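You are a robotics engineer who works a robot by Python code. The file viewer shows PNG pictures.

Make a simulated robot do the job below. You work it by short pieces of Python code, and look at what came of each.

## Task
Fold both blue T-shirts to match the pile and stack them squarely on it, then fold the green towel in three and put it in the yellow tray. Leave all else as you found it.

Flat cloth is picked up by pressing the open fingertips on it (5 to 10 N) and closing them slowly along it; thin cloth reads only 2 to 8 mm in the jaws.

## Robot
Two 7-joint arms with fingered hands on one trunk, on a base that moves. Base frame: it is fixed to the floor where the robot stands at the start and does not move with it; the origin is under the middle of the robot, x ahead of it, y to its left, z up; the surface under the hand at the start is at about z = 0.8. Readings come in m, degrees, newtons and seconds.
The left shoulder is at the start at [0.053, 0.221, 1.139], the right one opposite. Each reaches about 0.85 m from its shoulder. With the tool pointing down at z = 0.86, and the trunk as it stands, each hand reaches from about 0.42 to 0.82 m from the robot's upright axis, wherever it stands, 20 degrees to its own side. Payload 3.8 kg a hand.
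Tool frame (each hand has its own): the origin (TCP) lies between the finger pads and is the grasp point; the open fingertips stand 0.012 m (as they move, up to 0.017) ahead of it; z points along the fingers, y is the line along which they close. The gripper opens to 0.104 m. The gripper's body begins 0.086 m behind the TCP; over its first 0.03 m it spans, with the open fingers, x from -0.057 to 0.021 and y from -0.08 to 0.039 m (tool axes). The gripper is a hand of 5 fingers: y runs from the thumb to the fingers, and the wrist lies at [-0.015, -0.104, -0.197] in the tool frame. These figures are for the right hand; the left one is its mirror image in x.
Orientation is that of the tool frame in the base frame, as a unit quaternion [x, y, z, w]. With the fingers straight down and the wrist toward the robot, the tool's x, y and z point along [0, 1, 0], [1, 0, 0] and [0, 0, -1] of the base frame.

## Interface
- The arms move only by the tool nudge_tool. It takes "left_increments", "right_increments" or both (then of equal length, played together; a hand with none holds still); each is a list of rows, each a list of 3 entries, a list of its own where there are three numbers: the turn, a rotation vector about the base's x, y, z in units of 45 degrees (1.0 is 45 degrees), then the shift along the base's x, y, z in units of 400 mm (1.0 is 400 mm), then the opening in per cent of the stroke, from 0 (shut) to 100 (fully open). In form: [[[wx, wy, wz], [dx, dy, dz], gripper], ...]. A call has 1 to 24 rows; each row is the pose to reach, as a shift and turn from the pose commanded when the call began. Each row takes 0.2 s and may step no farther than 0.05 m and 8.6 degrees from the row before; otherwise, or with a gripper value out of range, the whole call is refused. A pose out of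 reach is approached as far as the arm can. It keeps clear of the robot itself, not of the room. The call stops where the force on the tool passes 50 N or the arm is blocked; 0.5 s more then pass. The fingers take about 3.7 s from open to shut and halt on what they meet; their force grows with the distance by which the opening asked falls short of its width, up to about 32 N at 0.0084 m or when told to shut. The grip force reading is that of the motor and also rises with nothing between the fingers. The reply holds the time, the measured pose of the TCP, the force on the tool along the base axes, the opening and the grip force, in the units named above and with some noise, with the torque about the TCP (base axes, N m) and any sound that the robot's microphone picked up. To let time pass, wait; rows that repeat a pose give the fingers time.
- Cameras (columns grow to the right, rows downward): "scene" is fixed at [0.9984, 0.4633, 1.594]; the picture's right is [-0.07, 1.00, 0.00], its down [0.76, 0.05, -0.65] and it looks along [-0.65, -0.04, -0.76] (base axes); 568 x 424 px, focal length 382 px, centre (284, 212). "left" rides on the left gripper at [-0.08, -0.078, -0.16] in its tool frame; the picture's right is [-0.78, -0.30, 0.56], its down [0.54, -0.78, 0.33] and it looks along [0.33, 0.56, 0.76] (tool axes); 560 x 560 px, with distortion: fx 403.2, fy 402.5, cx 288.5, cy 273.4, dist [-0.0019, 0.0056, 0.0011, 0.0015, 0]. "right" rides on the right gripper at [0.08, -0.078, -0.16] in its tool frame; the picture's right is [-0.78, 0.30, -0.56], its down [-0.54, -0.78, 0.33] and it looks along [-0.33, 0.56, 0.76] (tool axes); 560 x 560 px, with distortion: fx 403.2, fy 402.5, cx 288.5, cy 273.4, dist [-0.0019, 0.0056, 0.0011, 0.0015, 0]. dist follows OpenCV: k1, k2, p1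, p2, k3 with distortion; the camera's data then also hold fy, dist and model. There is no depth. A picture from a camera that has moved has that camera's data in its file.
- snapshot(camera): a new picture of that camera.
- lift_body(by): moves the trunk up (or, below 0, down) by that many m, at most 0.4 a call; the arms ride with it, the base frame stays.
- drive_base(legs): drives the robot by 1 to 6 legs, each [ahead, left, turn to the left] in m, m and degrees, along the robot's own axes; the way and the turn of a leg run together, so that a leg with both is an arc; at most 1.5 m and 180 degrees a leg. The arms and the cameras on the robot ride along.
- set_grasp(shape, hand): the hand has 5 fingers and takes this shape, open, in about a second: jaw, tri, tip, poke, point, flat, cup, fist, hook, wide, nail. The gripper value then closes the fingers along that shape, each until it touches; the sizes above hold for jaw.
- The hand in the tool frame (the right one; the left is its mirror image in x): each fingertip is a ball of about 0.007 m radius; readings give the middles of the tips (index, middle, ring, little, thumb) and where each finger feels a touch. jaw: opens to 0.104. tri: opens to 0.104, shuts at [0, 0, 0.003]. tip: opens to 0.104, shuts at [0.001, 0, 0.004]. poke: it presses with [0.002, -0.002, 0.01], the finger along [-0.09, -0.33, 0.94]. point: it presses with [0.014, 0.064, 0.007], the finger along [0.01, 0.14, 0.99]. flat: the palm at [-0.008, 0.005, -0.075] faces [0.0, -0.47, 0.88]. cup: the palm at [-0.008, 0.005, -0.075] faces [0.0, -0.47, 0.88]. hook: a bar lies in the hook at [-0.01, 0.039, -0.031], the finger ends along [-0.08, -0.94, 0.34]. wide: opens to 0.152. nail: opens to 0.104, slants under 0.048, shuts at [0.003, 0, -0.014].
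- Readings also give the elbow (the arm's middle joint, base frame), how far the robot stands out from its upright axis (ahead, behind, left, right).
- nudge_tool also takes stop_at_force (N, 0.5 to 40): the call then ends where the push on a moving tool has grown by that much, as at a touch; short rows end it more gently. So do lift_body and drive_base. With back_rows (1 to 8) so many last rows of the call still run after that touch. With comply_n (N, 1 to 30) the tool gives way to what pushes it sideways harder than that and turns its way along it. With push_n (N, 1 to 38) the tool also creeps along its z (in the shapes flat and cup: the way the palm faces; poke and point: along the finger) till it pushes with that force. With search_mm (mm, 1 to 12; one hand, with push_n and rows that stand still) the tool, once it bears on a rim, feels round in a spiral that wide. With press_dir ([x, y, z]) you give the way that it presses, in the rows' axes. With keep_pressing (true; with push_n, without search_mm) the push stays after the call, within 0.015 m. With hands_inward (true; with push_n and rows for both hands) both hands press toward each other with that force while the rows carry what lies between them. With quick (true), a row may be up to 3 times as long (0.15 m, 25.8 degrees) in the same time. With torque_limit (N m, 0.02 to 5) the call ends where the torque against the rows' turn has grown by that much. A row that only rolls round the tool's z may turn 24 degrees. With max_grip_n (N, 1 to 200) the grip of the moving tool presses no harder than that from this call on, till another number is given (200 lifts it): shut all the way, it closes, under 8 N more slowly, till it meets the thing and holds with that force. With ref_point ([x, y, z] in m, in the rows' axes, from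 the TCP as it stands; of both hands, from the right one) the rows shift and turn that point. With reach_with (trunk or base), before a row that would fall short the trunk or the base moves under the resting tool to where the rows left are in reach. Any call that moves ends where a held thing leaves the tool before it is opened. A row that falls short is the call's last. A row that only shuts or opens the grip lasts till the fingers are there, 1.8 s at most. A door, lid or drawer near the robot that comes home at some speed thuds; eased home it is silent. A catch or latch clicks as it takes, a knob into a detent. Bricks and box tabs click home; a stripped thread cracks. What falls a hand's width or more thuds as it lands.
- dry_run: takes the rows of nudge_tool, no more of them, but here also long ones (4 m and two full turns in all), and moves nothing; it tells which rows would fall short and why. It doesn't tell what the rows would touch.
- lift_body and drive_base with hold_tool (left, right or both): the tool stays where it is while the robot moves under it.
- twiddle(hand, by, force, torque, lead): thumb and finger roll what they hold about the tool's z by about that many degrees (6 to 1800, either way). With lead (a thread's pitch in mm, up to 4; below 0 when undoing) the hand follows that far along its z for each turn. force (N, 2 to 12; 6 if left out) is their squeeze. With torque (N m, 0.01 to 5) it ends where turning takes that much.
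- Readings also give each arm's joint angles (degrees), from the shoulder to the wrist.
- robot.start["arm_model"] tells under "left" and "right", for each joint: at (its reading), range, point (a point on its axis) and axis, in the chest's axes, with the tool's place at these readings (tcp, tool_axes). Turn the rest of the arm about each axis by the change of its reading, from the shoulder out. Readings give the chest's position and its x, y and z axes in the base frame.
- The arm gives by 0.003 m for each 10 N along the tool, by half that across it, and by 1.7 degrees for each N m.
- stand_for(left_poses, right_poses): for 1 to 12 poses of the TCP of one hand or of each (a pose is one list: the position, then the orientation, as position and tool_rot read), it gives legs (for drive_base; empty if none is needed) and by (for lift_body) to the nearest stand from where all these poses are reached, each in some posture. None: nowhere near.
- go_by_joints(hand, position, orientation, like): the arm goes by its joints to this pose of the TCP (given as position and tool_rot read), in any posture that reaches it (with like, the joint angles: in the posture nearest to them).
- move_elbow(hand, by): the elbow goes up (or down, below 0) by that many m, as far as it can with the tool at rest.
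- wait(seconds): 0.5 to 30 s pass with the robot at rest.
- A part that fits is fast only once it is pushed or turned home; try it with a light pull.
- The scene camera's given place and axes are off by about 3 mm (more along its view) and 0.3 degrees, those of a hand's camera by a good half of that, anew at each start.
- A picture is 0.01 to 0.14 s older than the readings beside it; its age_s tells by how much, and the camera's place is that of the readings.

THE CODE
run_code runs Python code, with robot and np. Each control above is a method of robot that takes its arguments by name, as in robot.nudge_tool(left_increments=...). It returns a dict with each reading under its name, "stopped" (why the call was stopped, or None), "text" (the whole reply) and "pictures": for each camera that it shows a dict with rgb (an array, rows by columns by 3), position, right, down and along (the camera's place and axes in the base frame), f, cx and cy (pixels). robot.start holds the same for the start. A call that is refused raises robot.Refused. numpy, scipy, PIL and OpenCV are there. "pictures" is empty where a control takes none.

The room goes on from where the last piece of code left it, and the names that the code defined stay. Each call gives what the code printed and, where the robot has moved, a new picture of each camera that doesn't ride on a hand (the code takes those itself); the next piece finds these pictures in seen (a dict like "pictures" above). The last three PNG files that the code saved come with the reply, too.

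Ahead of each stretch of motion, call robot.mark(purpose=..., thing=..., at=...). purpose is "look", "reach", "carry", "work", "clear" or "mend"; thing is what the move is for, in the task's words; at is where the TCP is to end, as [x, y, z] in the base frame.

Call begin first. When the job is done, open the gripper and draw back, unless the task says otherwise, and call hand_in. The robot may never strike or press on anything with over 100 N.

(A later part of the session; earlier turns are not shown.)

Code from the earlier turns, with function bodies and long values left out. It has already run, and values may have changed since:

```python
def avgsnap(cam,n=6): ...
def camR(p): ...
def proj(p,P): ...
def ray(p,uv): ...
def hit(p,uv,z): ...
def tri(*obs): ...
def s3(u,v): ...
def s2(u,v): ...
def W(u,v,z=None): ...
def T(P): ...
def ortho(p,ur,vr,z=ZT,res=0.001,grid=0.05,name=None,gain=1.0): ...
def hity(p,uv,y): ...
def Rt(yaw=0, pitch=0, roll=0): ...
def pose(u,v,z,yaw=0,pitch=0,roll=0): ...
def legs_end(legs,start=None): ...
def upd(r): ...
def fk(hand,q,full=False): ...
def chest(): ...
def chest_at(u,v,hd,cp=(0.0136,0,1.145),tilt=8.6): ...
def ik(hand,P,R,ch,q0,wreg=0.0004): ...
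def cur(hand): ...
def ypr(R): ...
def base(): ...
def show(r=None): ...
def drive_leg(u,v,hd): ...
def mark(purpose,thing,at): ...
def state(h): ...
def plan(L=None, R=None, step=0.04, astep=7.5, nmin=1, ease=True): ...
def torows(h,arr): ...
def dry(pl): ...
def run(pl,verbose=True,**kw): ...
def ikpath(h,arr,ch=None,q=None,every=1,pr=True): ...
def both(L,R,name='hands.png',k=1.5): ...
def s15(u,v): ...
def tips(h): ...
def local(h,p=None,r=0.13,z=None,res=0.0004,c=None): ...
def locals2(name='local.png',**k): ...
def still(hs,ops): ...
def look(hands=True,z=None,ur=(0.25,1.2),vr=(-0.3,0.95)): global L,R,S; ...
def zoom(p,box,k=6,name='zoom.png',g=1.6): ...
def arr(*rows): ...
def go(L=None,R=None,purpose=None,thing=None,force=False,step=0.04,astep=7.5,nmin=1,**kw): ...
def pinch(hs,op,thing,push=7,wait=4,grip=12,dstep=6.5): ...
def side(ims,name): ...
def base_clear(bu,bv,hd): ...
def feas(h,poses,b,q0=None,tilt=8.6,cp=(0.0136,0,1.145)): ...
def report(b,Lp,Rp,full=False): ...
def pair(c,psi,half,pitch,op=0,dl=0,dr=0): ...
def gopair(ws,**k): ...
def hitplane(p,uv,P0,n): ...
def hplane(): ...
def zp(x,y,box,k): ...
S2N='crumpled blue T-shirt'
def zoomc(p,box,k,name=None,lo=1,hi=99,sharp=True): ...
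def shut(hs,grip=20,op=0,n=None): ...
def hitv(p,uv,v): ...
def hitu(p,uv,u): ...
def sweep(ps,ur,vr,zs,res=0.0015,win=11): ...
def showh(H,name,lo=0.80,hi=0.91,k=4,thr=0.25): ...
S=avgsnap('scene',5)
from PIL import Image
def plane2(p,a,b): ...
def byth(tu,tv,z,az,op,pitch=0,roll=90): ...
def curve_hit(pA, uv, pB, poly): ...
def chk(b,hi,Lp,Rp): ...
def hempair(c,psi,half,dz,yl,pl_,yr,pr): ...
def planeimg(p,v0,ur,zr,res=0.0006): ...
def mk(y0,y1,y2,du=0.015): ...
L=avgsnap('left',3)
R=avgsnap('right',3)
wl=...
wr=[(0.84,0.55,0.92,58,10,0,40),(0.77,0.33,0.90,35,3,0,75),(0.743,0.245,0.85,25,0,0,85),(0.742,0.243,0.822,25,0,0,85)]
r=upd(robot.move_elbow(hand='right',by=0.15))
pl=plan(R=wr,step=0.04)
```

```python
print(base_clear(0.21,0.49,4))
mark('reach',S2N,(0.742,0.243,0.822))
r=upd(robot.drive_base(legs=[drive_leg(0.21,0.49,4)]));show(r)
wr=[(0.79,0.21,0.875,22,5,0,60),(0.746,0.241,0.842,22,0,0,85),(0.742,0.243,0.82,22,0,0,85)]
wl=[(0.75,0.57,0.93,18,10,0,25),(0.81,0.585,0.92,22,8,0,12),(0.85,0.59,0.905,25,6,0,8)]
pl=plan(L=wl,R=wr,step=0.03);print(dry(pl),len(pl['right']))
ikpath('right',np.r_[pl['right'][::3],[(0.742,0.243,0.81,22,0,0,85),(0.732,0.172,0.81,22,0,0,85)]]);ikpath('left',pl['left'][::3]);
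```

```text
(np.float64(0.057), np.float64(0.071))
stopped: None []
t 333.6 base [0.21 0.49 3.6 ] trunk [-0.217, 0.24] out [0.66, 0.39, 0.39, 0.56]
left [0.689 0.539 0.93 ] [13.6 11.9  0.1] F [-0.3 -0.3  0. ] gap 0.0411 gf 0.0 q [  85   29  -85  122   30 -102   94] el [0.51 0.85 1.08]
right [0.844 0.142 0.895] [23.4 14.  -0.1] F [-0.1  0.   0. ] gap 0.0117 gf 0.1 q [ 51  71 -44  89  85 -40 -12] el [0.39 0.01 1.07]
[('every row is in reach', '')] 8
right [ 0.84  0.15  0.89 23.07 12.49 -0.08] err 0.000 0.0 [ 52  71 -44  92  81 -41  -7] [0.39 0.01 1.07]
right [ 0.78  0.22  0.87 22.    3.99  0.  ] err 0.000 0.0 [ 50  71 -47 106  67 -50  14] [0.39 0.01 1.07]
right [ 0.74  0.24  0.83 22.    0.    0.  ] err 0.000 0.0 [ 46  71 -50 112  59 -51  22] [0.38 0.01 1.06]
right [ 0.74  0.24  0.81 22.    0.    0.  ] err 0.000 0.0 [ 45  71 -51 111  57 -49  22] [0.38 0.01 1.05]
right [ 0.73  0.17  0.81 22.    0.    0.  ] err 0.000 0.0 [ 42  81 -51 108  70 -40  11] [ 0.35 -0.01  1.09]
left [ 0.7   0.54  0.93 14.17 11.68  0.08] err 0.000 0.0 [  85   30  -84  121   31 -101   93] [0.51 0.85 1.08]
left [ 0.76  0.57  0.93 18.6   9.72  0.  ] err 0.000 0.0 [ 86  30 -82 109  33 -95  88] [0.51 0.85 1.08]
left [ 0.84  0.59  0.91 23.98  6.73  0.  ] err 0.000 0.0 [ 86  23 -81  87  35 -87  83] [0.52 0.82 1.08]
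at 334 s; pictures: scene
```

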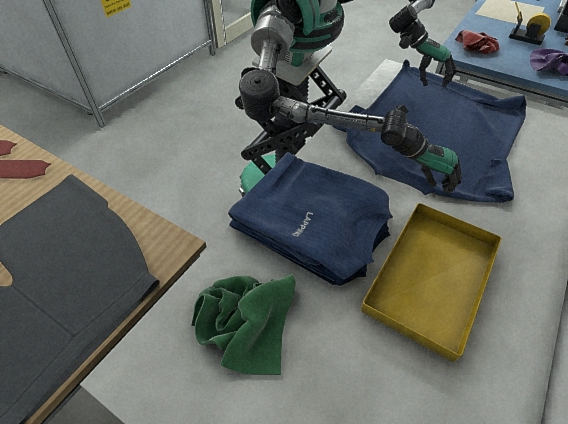

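```python
wr[-1]=(0.742,0.243,0.815,22,0,0,85)
r=go(L=wl,R=wr,purpose='reach',thing=S2N,step=0.03)
R=avgsnap('right',2);Image.fromarray(R['rgb']).resize((840,840),Image.LANCZOS).save('r.png')
print(tips('right').round(3))
rows=np.array([(0.742,0.243,0.815,22,0,0,85)]*5+[(0.742-0.010*t,0.243-0.071*t,0.815,22,0,0,85) for t in np.linspace(0,1,9)[1:]])
mark('work',S2N,(0.732,0.172,0.81))
r=run({'right':rows},push_n=4,keep_pressing=True)
look(ur=(0.3,1.2),vr=(0.0,0.95))
```

```text
stopped: None []
t 335.7 base [0.21 0.49 3.7 ] trunk [-0.217, 0.24] out [0.69, 0.39, 0.37, 0.56]
left [0.85  0.59  0.905] [24.8  6.   0.2] F [-0.5 -0.5  0.1] gap 0.0092 gf 0.1 q [ 86  21 -81  82  36 -86  82] el [0.52 0.81 1.08]
right [0.742 0.243 0.815] [22.   0.2 -0.2] F [-0.1 -0.   0.1] gap 0.0889 gf 0.0 q [ 45  71 -51 111  57 -49  23] el [0.38 0.01 1.06]
[[0.787 0.268 0.811]
 [0.794 0.252 0.812]
 [0.801 0.237 0.815]
 [0.802 0.221 0.83 ]
 [0.694 0.224 0.812]]
stopped: None [('right_still pressing with', 4)]
t 338.8 base [0.21 0.49 3.7 ] trunk [-0.217, 0.24] out [0.69, 0.39, 0.37, 0.57]
left [0.85  0.591 0.905] [24.8  6.1  0.2] F [-0.3 -0.4 -0.2] gap 0.0084 gf 0.1 q [ 86  21 -82  82  36 -86  82] el [0.52 0.81 1.08]
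right [0.733 0.174 0.81 ] [22.1  0.2  0.2] F [-0.2  1.7  4.3] gap 0.088 gf 0.1 q [ 41  80 -50 108  71 -40  10] el [ 0.35 -0.01  1.09]
at 339 s; pictures: scene, r.png, map.png, hands.png
```

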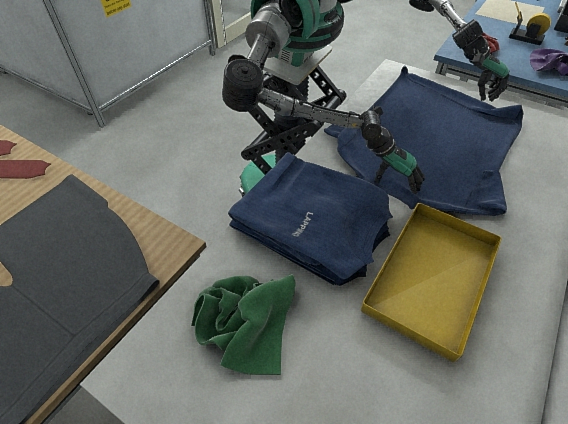

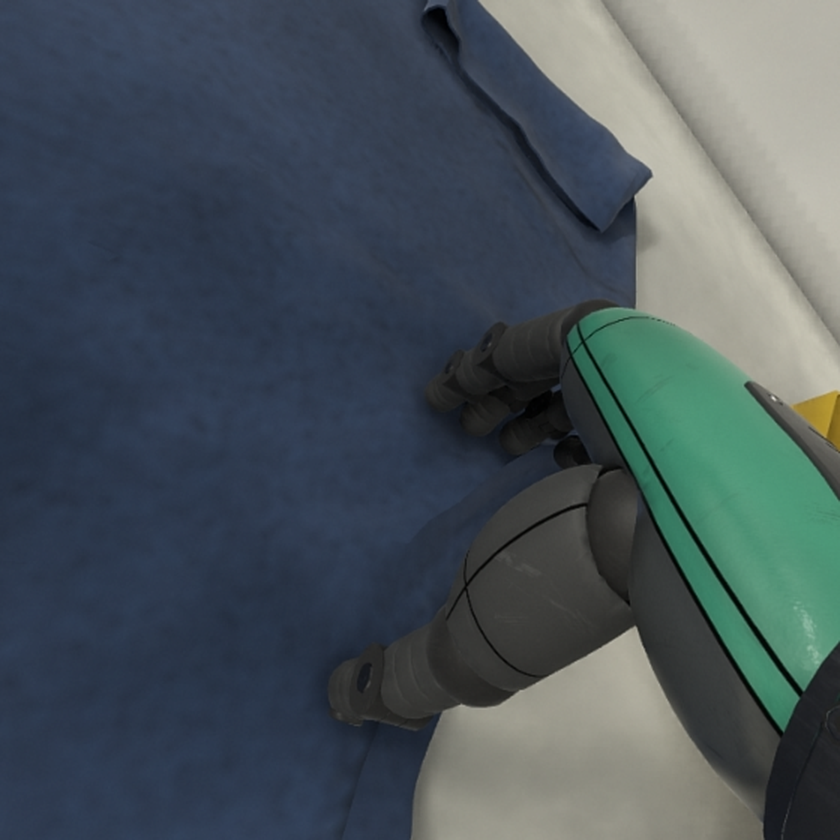

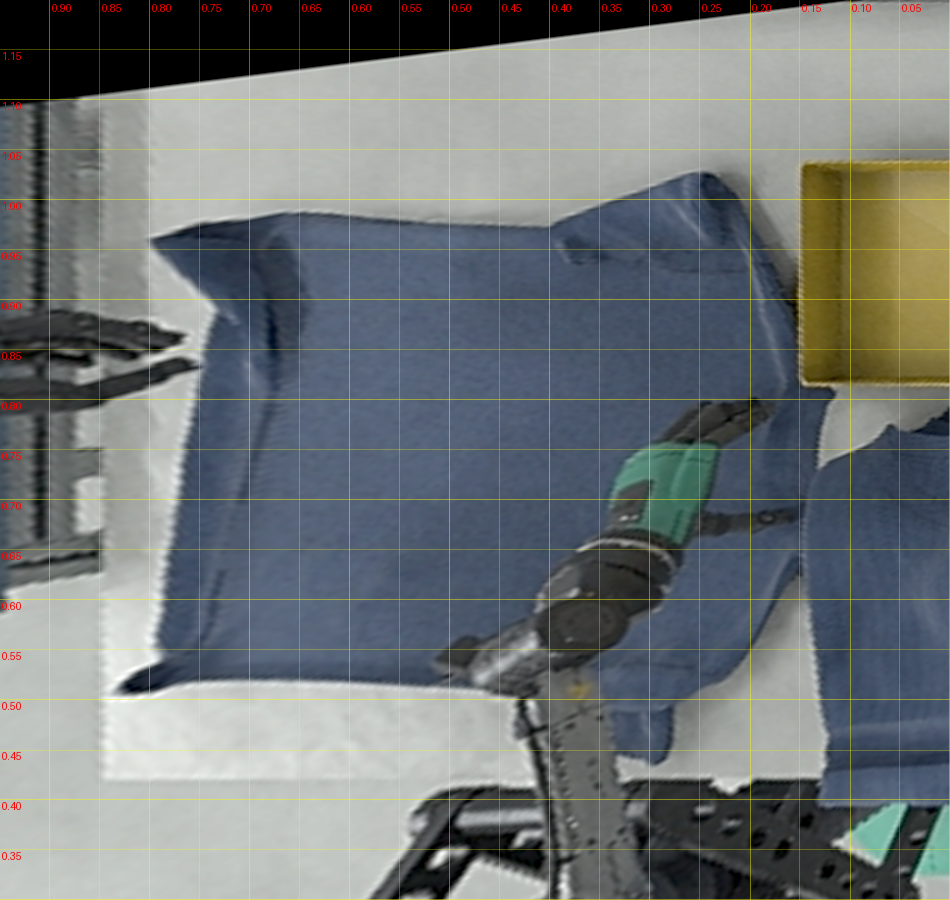

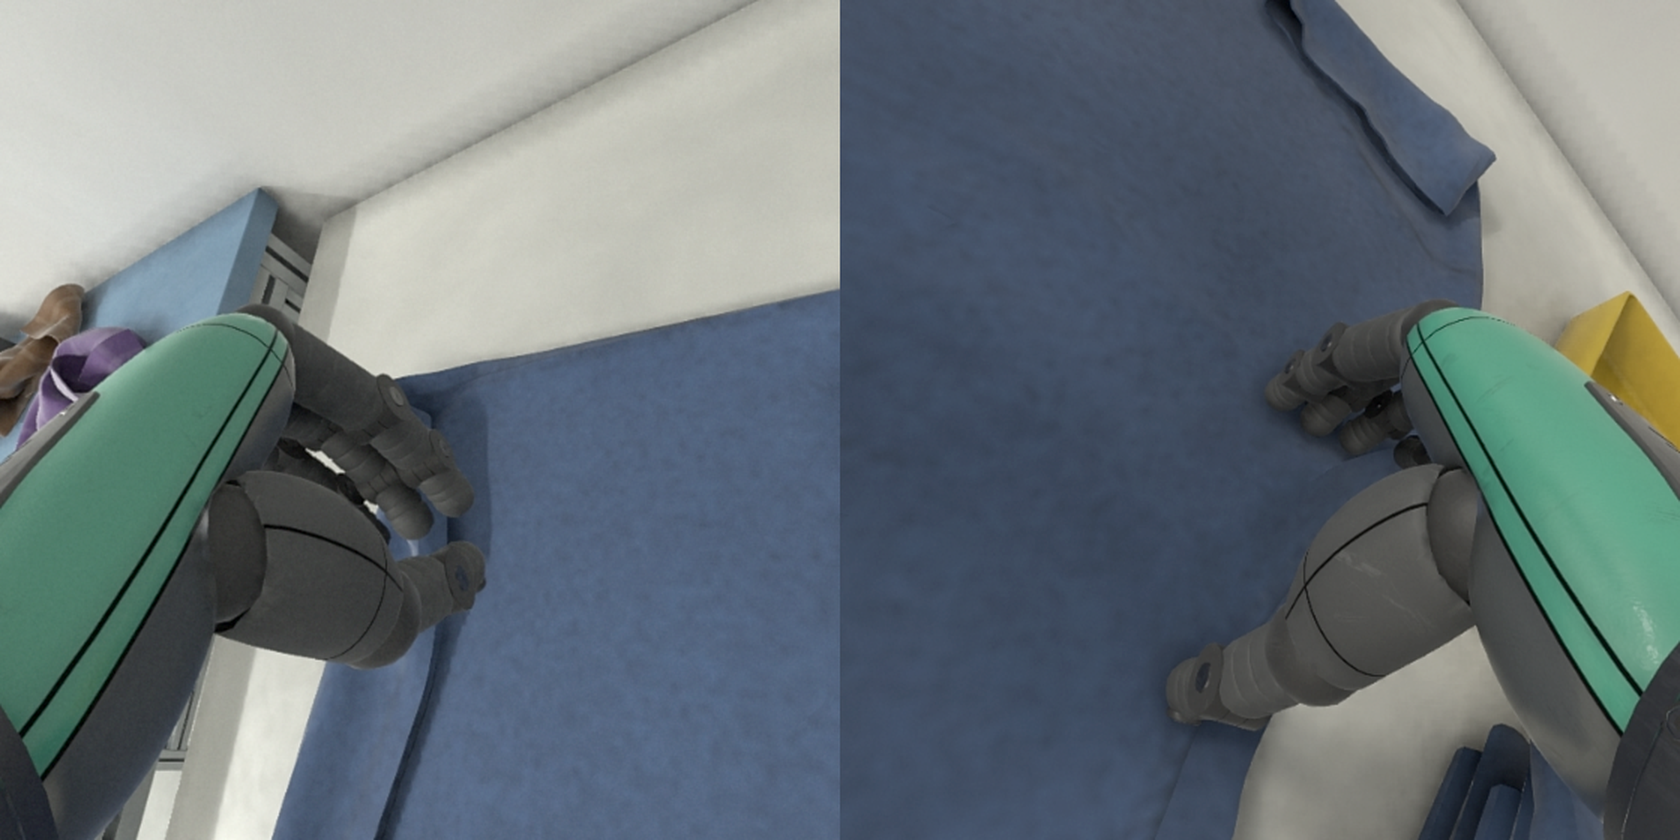

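```python
a=ortho(L,(0.6,1.05),(0.55,0.9),z=0.812,res=0.0005,gain=1.6);b=ortho(S,(0.6,1.05),(0.55,0.9),z=0.812,res=0.0005,gain=2.0);side([a,b],'a.png')
zoomc(S,(385,55,535,135),9,name='b.png',lo=0.5,hi=99.5)
zoom(L,(180,220,380,560),k=3,name='c.png',g=1.6)
```

```text
at 339 s; pictures: a.png, b.png, c.png
```

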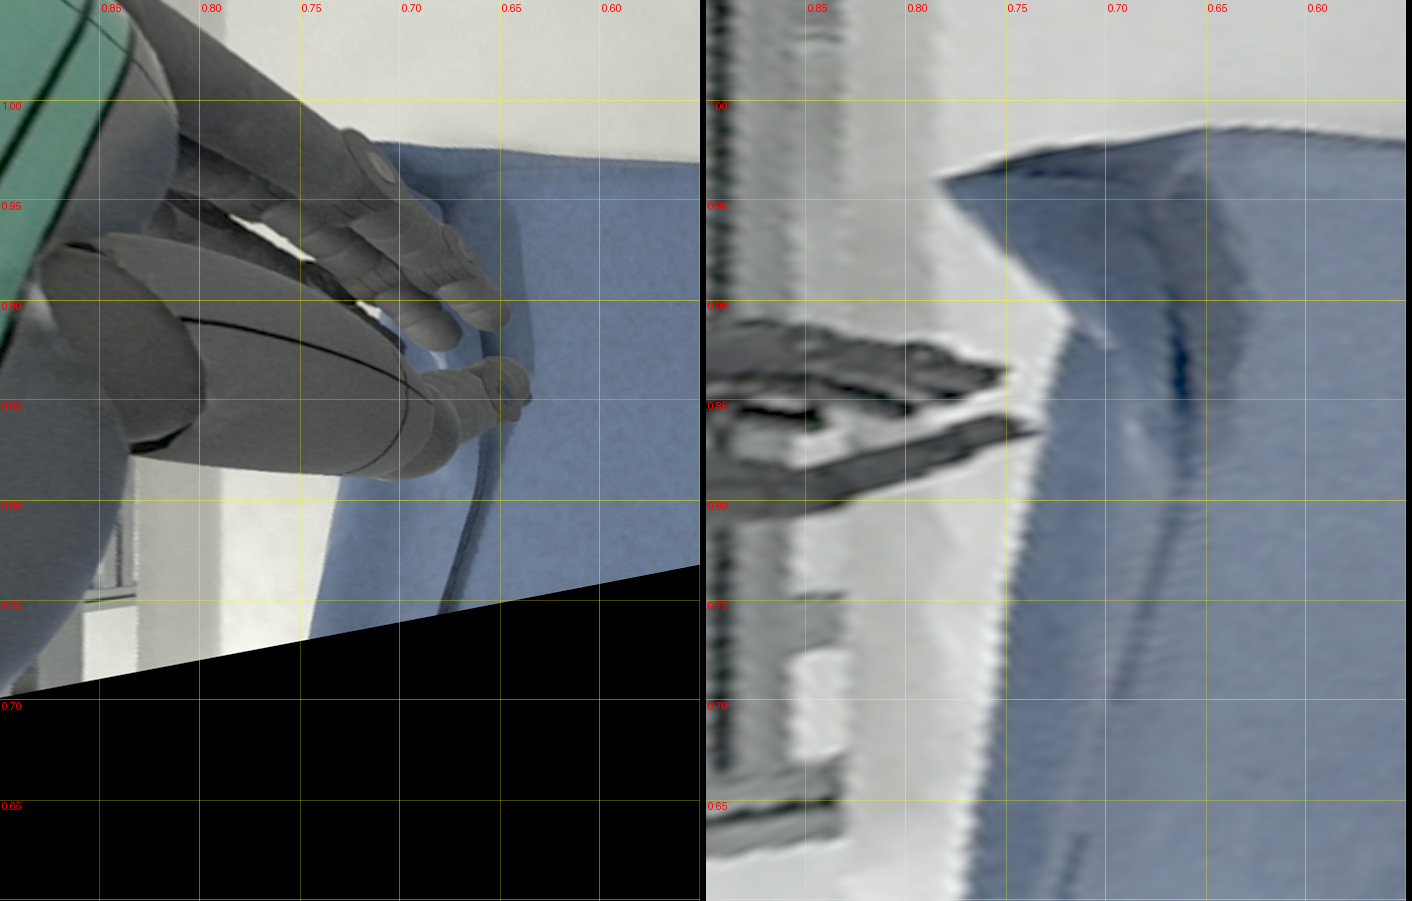

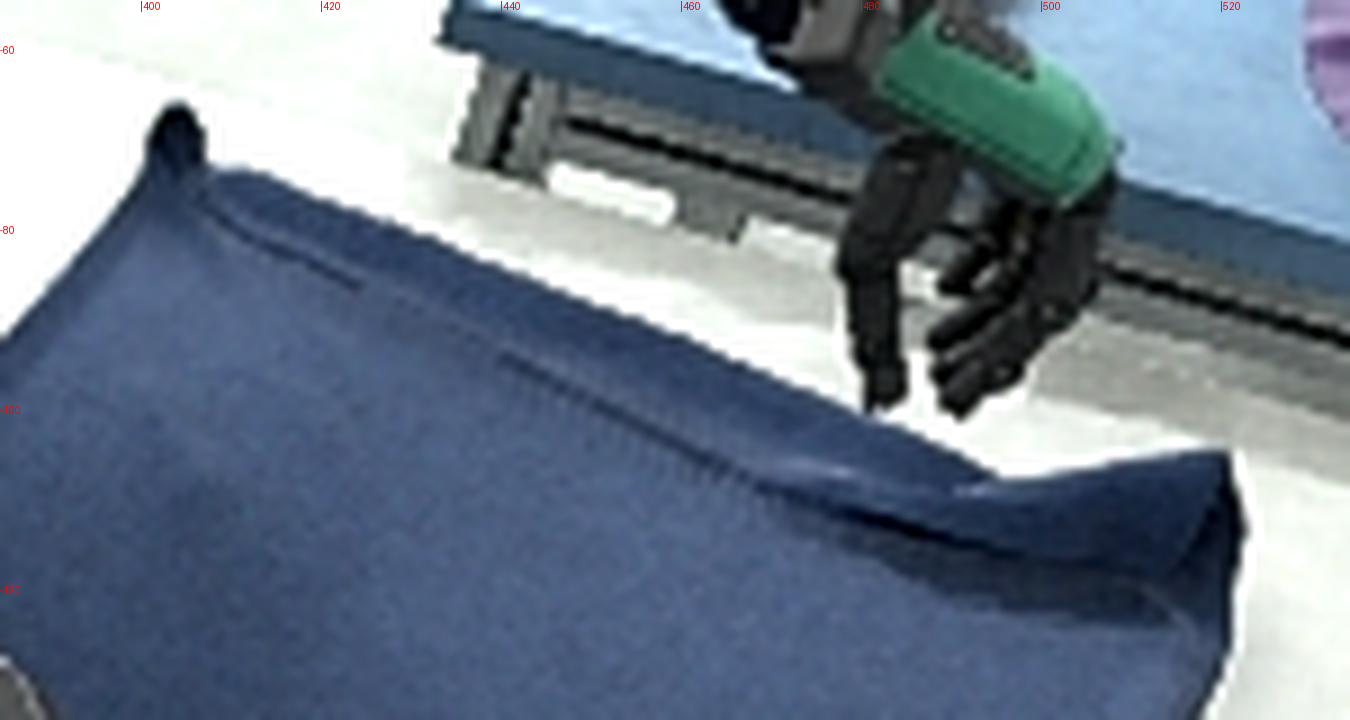

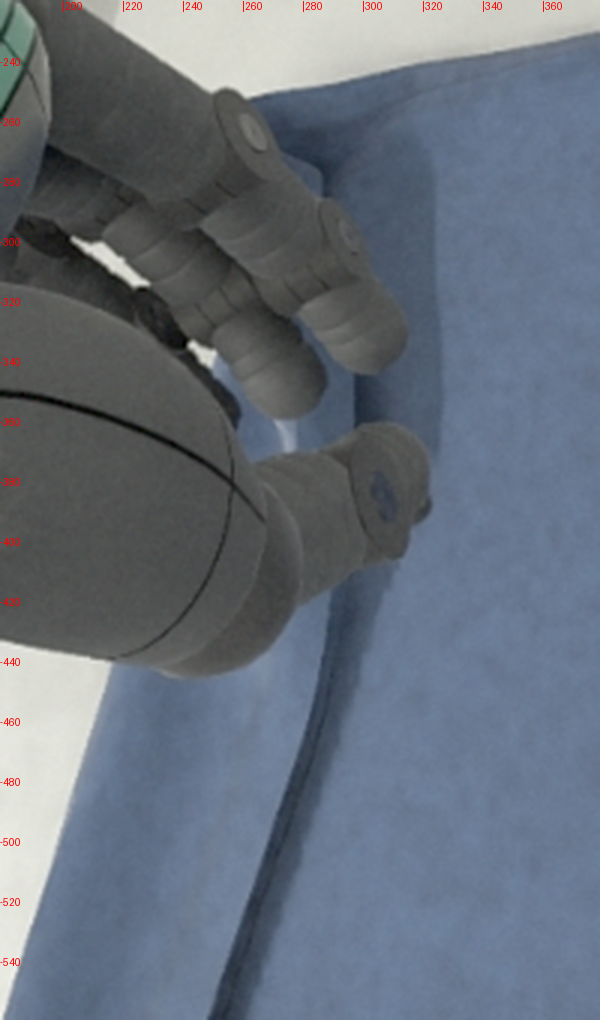

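```python
def bythumb(h,tu,tv,tz,yaw,pitch,op,roll=0):
    hh=0.008+0.052*op/100
    t=T(Rt(yaw,pitch,roll)@np.array([0,-hh,0.003]))
    return (tu-t[0],tv-t[1],tz-t[2],yaw,pitch,roll,op)
wl=[bythumb('left',0.858,0.60,0.86,48,20,45),bythumb('left',0.862,0.625,0.818,66,30,70),bythumb('left',0.864,0.643,0.8078,68,30,70),bythumb('left',0.868,0.682,0.8078,68,30,70)]
print(np.round(wl,3))
pl=plan(L=wl,step=0.02);print(dry(pl),len(pl['left']))
ikpath('left',pl['left'][::2]);
```

```text
[[ 0.877  0.621  0.874 48.    20.     0.    45.   ]
 [ 0.877  0.659  0.843 66.    30.     0.    70.   ]
 [ 0.878  0.677  0.833 68.    30.     0.    70.   ]
 [ 0.882  0.716  0.833 68.    30.     0.    70.   ]]
[('every row is in reach', '')] 11
left [ 0.86  0.59  0.9  27.87  8.    0.16] err 0.000 0.0 [ 86  20 -82  80  33 -87  85] [0.53 0.8  1.08]
left [ 0.87  0.61  0.88 40.23 15.47  0.03] err 0.000 0.0 [ 85  14 -86  71  25 -91  95] [0.53 0.77 1.07]
left [ 0.88  0.63  0.87 52.65 22.81  0.  ] err 0.000 0.0 [ 84   7 -89  60  20 -97 104] [0.53 0.73 1.06]
left [ 0.88  0.65  0.85 64.72 29.7   0.  ] err 0.000 0.0 [  81   -3  -92   41   16 -100  110] [0.53 0.68 1.05]
left [ 0.88  0.69  0.83 68.   30.    0.  ] err 0.000 0.0 [ 80  -2 -92  38  16 -98 111] [0.53 0.69 1.04]
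left [ 0.88  0.72  0.83 68.   30.    0.  ] err 0.000 0.0 [ 80   3 -92  42  16 -97 111] [0.53 0.71 1.04]
at 339 s; pictures: scene
```

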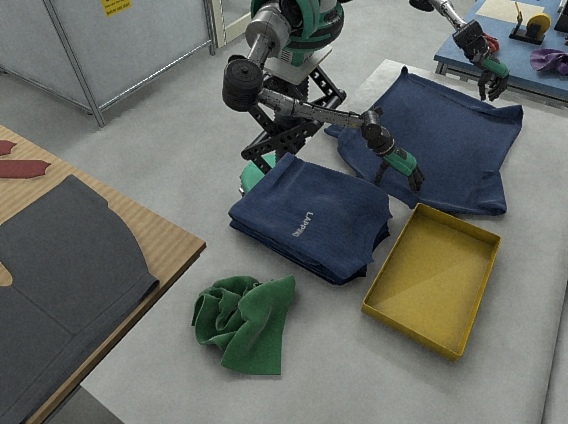

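```python
mark('reach',S2N,wl[-1][:3])
r=go(L=wl[:3],step=0.025)
r=go(L=wl[3:],step=0.01)
S=avgsnap('scene',4);L=avgsnap('left',2)
zoomc(S,(385,45,545,135),8,name='b.png',lo=0.5,hi=99.5)
Image.fromarray((255*(L['rgb']/255.)**(1/1.5)).astype(np.uint8)).resize((1120,1120),Image.LANCZOS).save('l.png')
print(tips('left').round(3))
```

```text
stopped: None [('right_still pressing with', 4)]
t 341.2 base [0.21 0.49 3.7 ] trunk [-0.217, 0.24] out [0.71, 0.39, 0.3, 0.57]
left [0.878 0.677 0.833] [68.3 29.7 -0.4] F [-0.4 -0.6  0.6] gap 0.0719 gf 0.0 q [ 79  -4 -90  36  14 -98 110] el [0.53 0.68 1.04]
right [0.732 0.172 0.81 ] [22.  -0.1  0.2] F [0.6 0.6 2.8] gap 0.0827 gf 1.1 q [ 42  80 -50 108  71 -40  11] el [ 0.35 -0.01  1.09]
stopped: None [('right_still pressing with', 4)]
t 342.8 base [0.21 0.49 3.7 ] trunk [-0.217, 0.24] out [0.72, 0.39, 0.3, 0.57]
left [0.882 0.716 0.833] [68.  30.2  0.1] F [-0.5 -1.2  0.7] gap 0.0704 gf 0.0 q [ 80   3 -92  42  16 -98 110] el [0.53 0.71 1.04]
right [0.732 0.172 0.81 ] [22.1 -0.   0.2] F [0.4 0.8 3.9] gap 0.0823 gf 0.8 q [ 41  81 -50 108  71 -40  10] el [ 0.35 -0.01  1.09]
[[0.902 0.75  0.851]
 [0.886 0.756 0.851]
 [0.872 0.761 0.854]
 [0.855 0.76  0.866]
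 [0.868 0.682 0.809]]
at 343 s; pictures: scene, b.png, l.png
```

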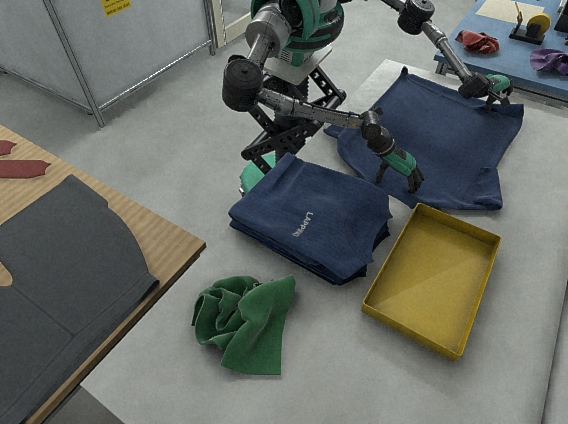

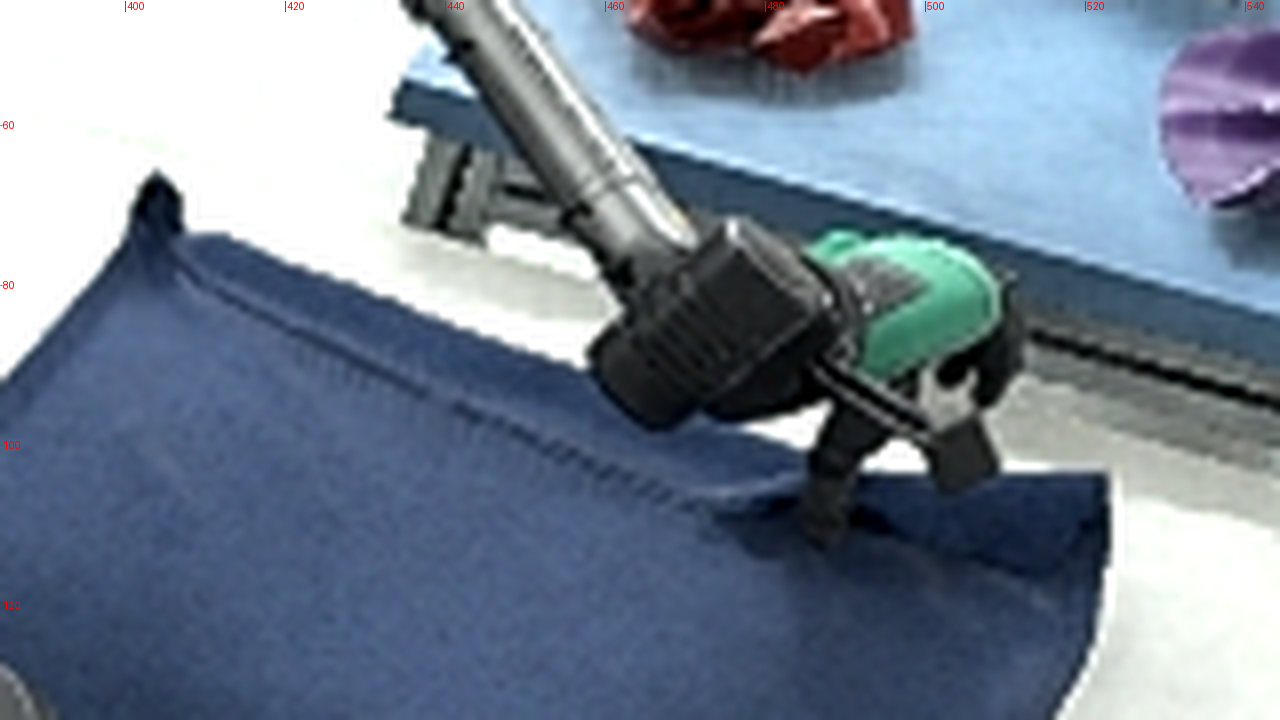

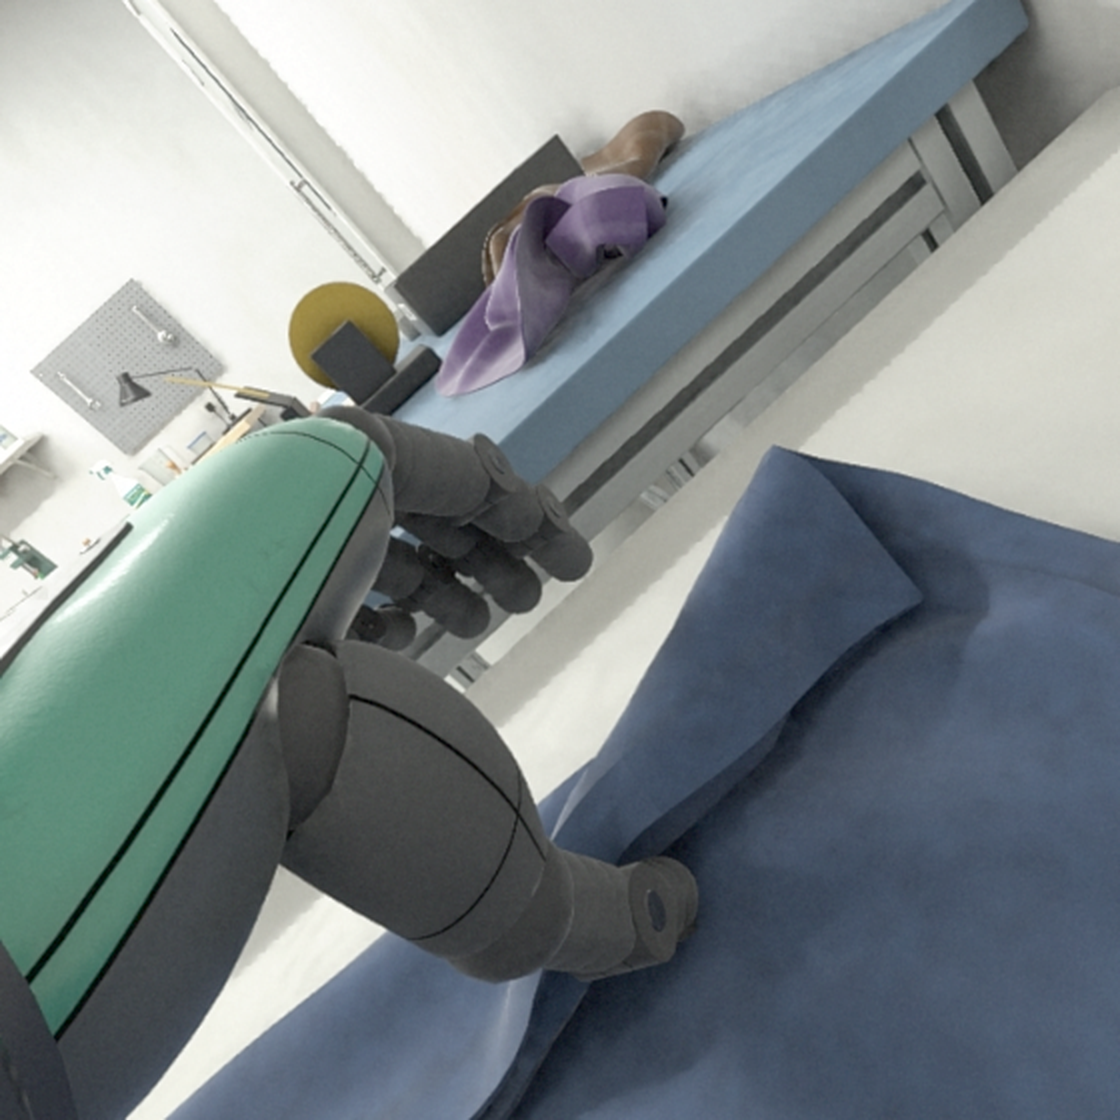

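```python
wl=[bythumb('left',0.870,0.690,0.811,68,30,66),bythumb('left',0.873,0.699,0.812,68,30,58)]+[bythumb('left',0.874,0.702,0.8125+0.004*(1-o/52),68,30,o) for o in (52,45,38,31,24,17,10,4,0,0)]
rows=np.array(wl)
mark('work',S2N,rows[-1][:3])
r=run({'left':rows},max_grip_n=20)
S=avgsnap('scene',4);L=avgsnap('left',2)
zoomc(S,(385,45,545,135),8,name='b.png',lo=0.5,hi=99.5)
Image.fromarray((255*(L['rgb']/255.)**(1/1.5)).astype(np.uint8)).resize((1120,1120),Image.LANCZOS).save('l.png')
print(tips('left').round(3))
```

```text
stopped: None [('right_still pressing with', 4)]
t 346.1 base [0.21 0.49 3.7 ] trunk [-0.217, 0.24] out [0.7, 0.39, 0.3, 0.57]
left [0.876 0.707 0.823] [67.8 30.3  0.1] F [-0.3 -0.1  0.2] gap 0.0 gf 18.0 q [ 79   2 -91  42  14 -98 111] el [0.53 0.71 1.04]
right [0.732 0.172 0.81 ] [22.  -0.   0.1] F [0.5 0.8 3.9] gap 0.0823 gf 0.7 q [ 41  81 -50 108  71 -40  10] el [ 0.35 -0.01  1.09]
[[0.885 0.711 0.821]
 [0.868 0.717 0.821]
 [0.852 0.718 0.821]
 [0.847 0.751 0.855]
 [0.874 0.701 0.814]]
at 347 s; pictures: scene, b.png, l.png
```

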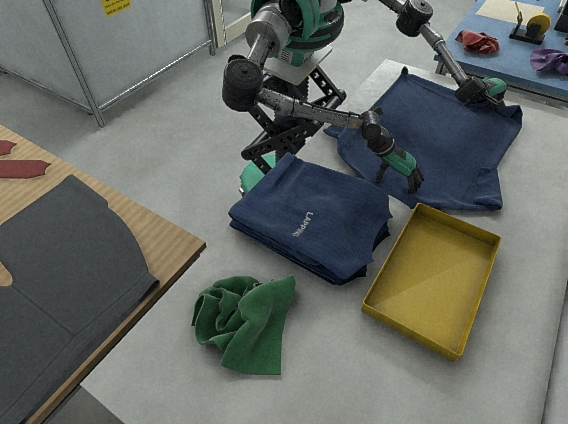

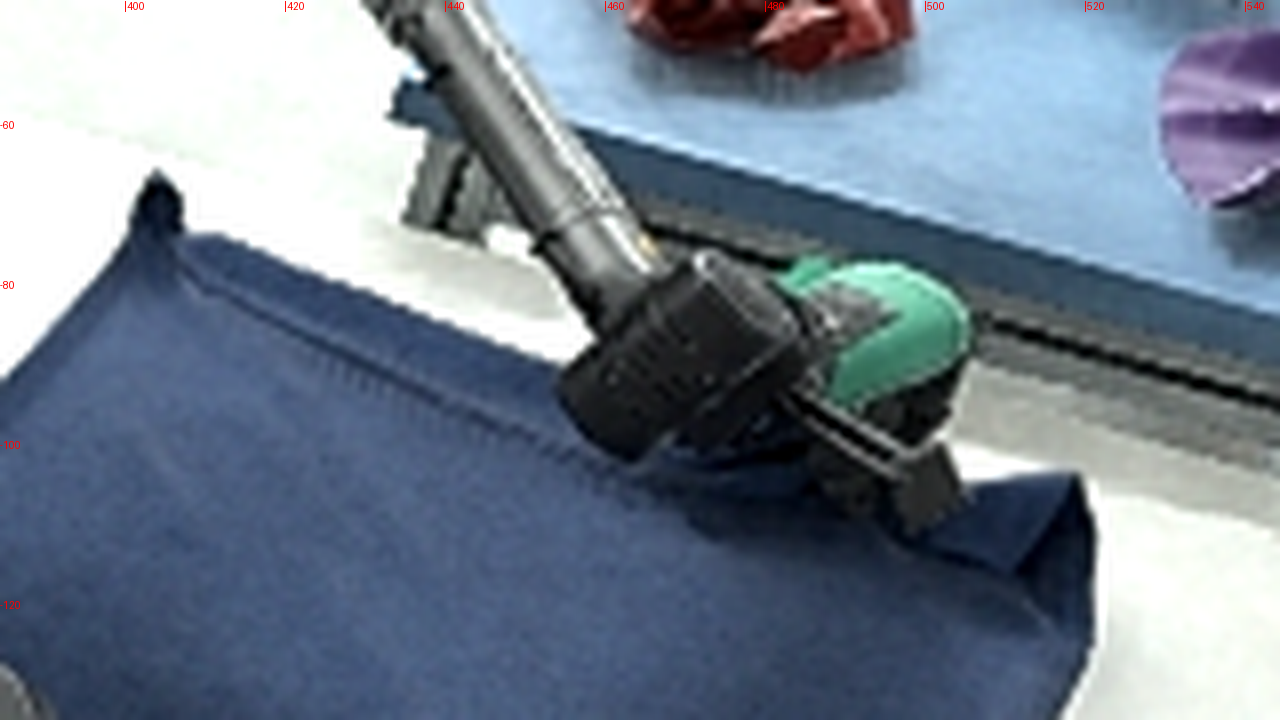

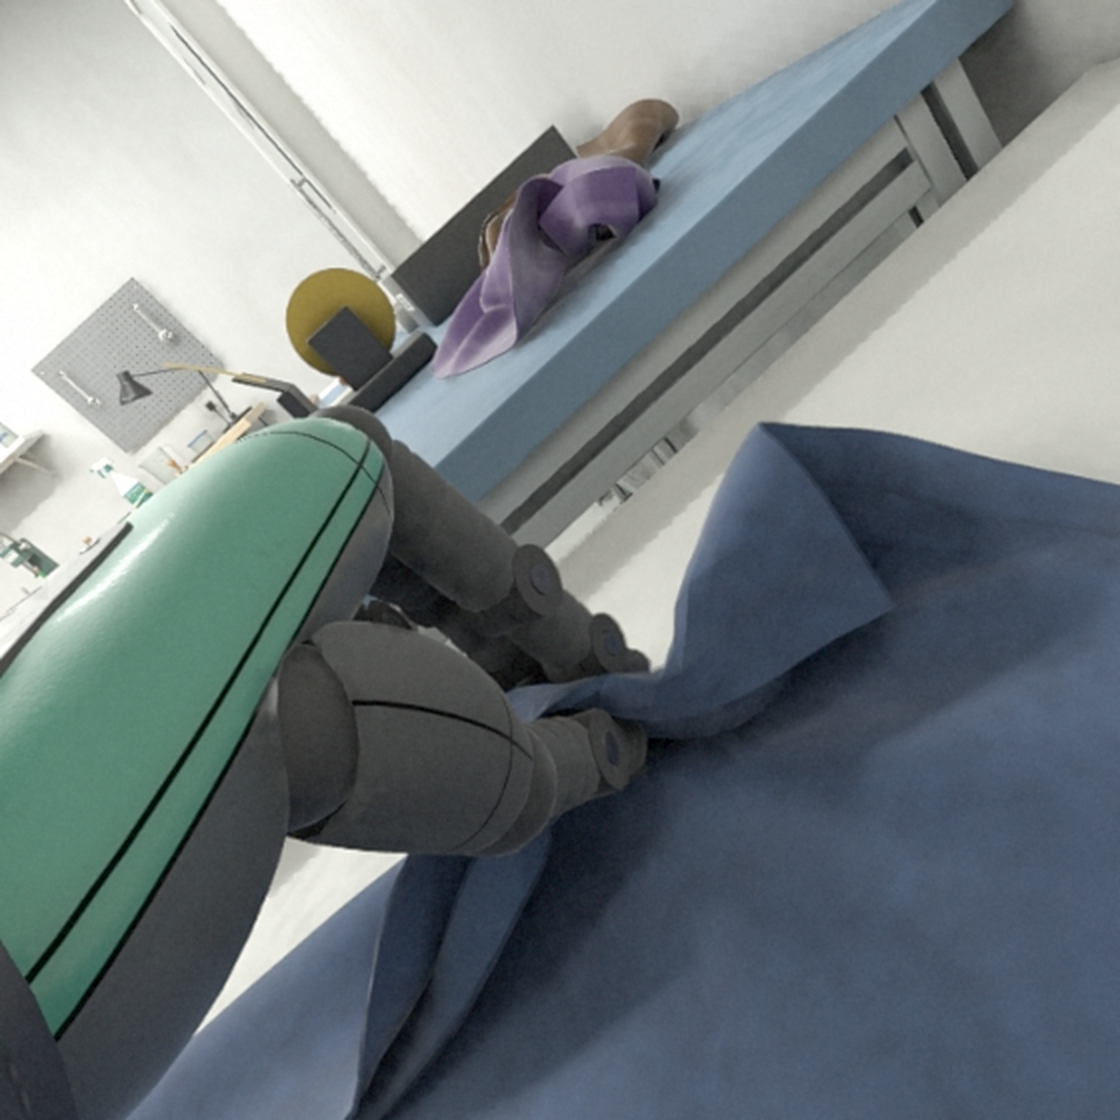

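```python
wl=[(0.875,0.718,0.85,66,25,0,0),(0.873,0.752,0.865,61,15,0,0),(0.871,0.785,0.848,56,5,0,0),(0.87,0.799,0.826,53,-2,0,0)]
r=go(L=wl,purpose='work',thing=S2N,step=0.015,astep=5)
S=avgsnap('scene',4);L=avgsnap('left',2)
zoomc(S,(385,35,555,135),7,name='b.png',lo=0.5,hi=99.5)
Image.fromarray((255*(L['rgb']/255.)**(1/1.5)).astype(np.uint8)).resize((1120,1120),Image.LANCZOS).save('l.png')
ortho(S,(0.3,1.2),(0,0.95),z=0.803,name='map.png',gain=1.5);
```

```text
stopped: None [('right_still pressing with', 4)]
t 349.5 base [0.21 0.49 3.7 ] trunk [-0.217, 0.24] out [0.72, 0.39, 0.42, 0.57]
left [0.87  0.796 0.826] [52.9 -2.2 -0.4] F [-0.6 -4.1 -0.2] gap 0.0 gf 19.9 q [ 79  31 -76  64  39 -81  84] el [0.5  0.85 1.06]
right [0.732 0.173 0.81 ] [22.2 -0.   0.2] F [0.5 2.1 3.9] gap 0.0823 gf 0.4 q [ 41  81 -50 108  71 -40  10] el [ 0.35 -0.01  1.09]
at 350 s; pictures: scene, b.png, l.png, map.png
```

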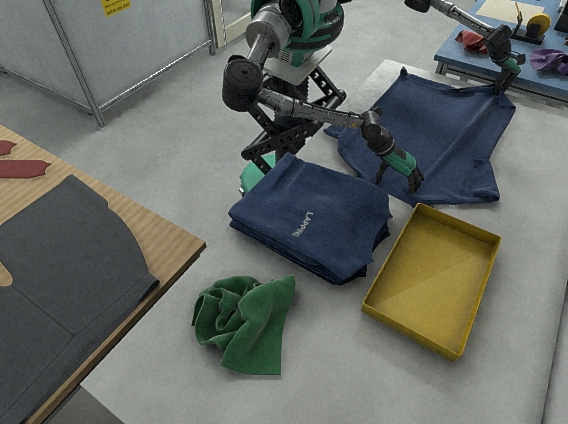

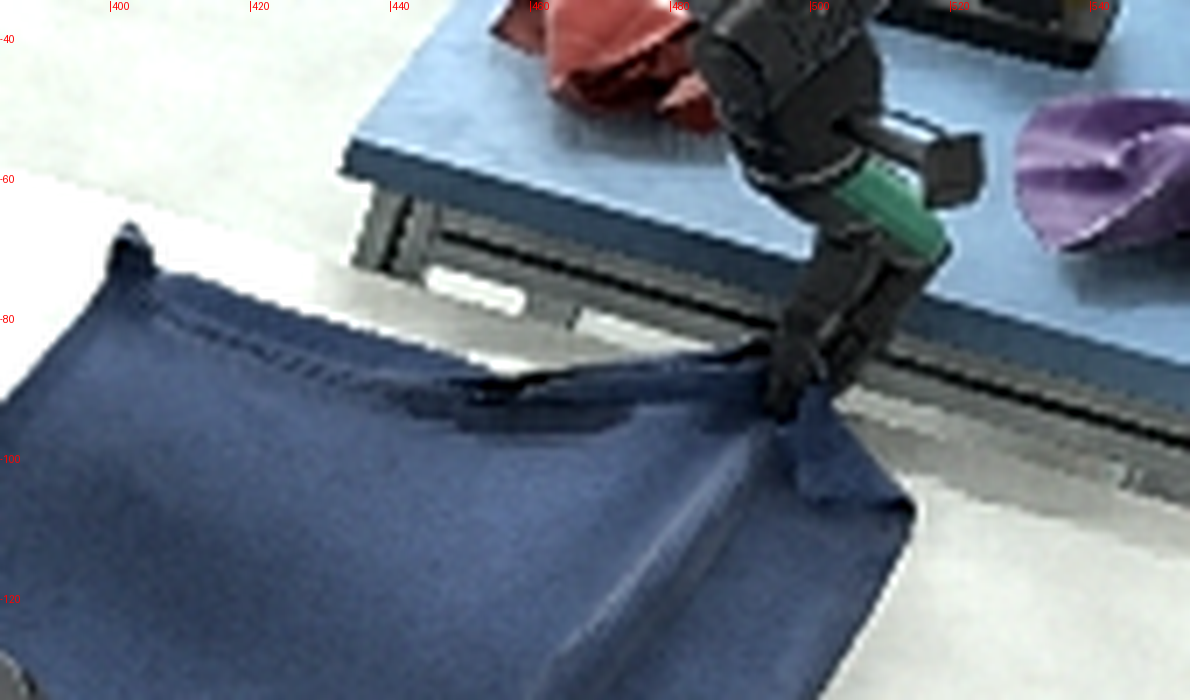

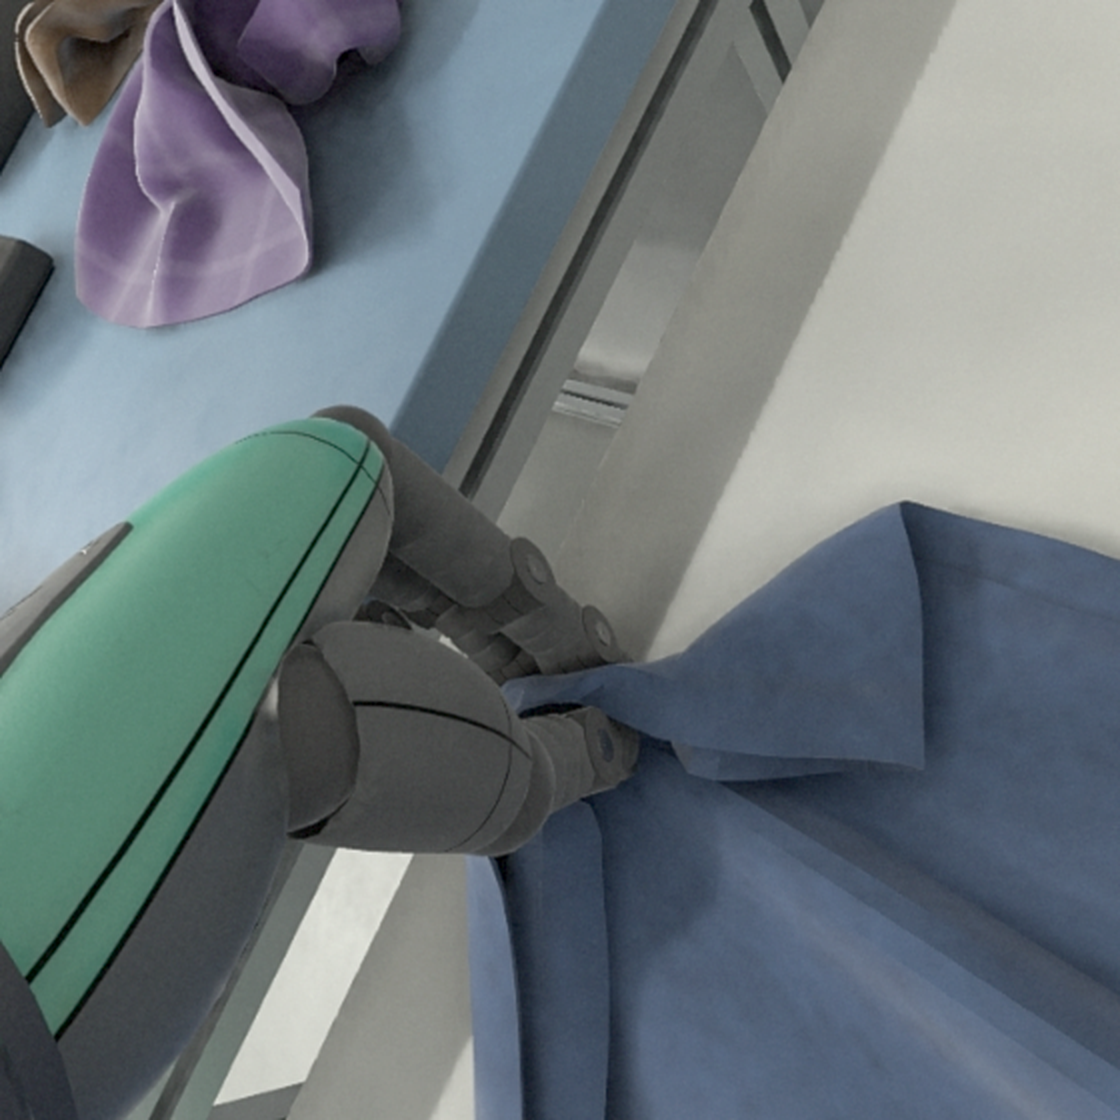

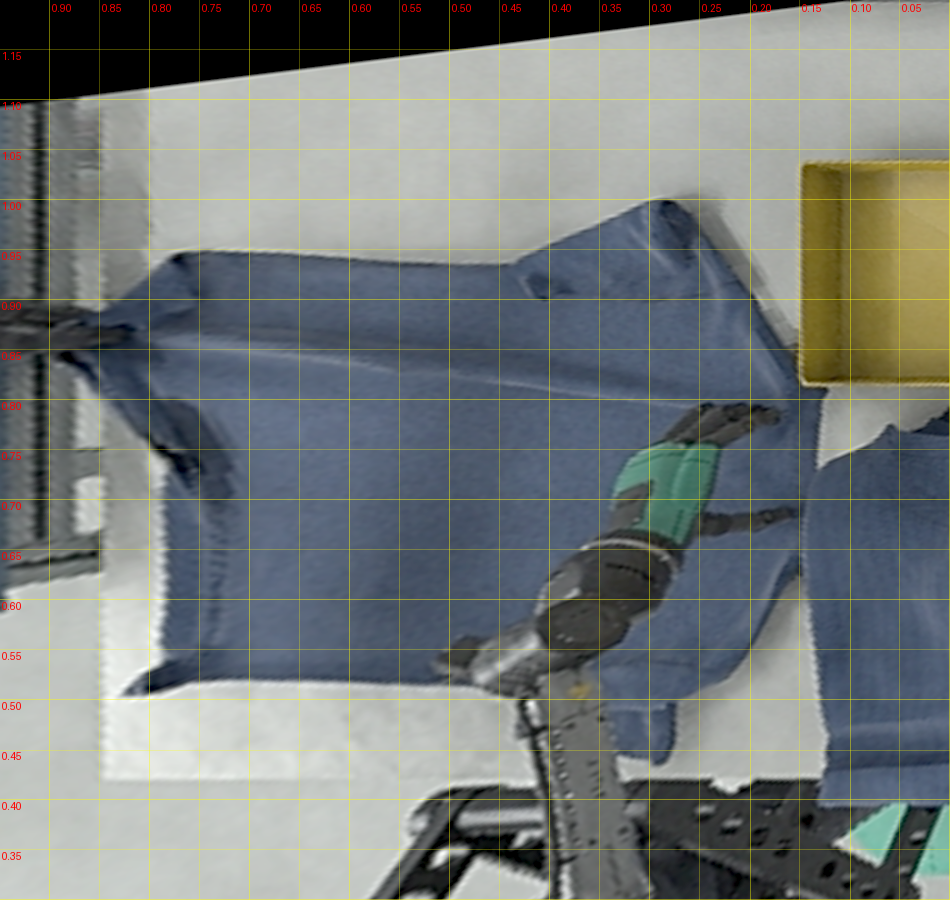

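```python
rows=np.array([(0.873,0.793,0.823,53,-2,0,7),(0.876,0.795,0.821,53,-2,0,15),(0.878,0.802,0.821,53,-2,0,22),(0.879,0.813,0.823,53,-1,0,28),(0.879,0.824,0.831,52,0,0,32)])
mark('clear',S2N,rows[-1][:3]);r=run({'left':rows},verbose=False)
wl=[(0.872,0.815,0.875,38,0,0,30),(0.85,0.76,0.885,-10,0,0,12),(0.828,0.728,0.85,-50,0,0,2),(0.822,0.728,0.822,-55,0,0,2)]
r=go(L=wl,purpose='reach',thing=S2N,step=0.03,astep=8)
S=avgsnap('scene',4);L=avgsnap('left',2)
zoomc(S,(385,35,555,135),7,name='b.png',lo=0.5,hi=99.5)
Image.fromarray((255*(L['rgb']/255.)**(1/1.5)).astype(np.uint8)).resize((1120,1120),Image.LANCZOS).save('l.png')
ortho(S,(0.3,1.2),(0,0.95),z=0.803,name='map.png',gain=1.5);
```

```text
stopped: None [('right_still pressing with', 4)]
t 354.7 base [0.21 0.49 3.7 ] trunk [-0.217, 0.24] out [0.69, 0.39, 0.47, 0.57]
left [0.822 0.737 0.82 ] [-55.    0.2  -0.2] F [-0.4 -0.2  0. ] gap 0.0026 gf 0.1 q [ 73  43 -68  67  97 -58 -46] el [0.45 0.9  1.05]
right [0.732 0.172 0.81 ] [22.  -0.   0.1] F [0.2 0.5 3.5] gap 0.0816 gf 0.4 q [ 41  81 -50 108  71 -40  11] el [ 0.35 -0.01  1.09]
at 355 s; pictures: scene, b.png, l.png, map.png
```

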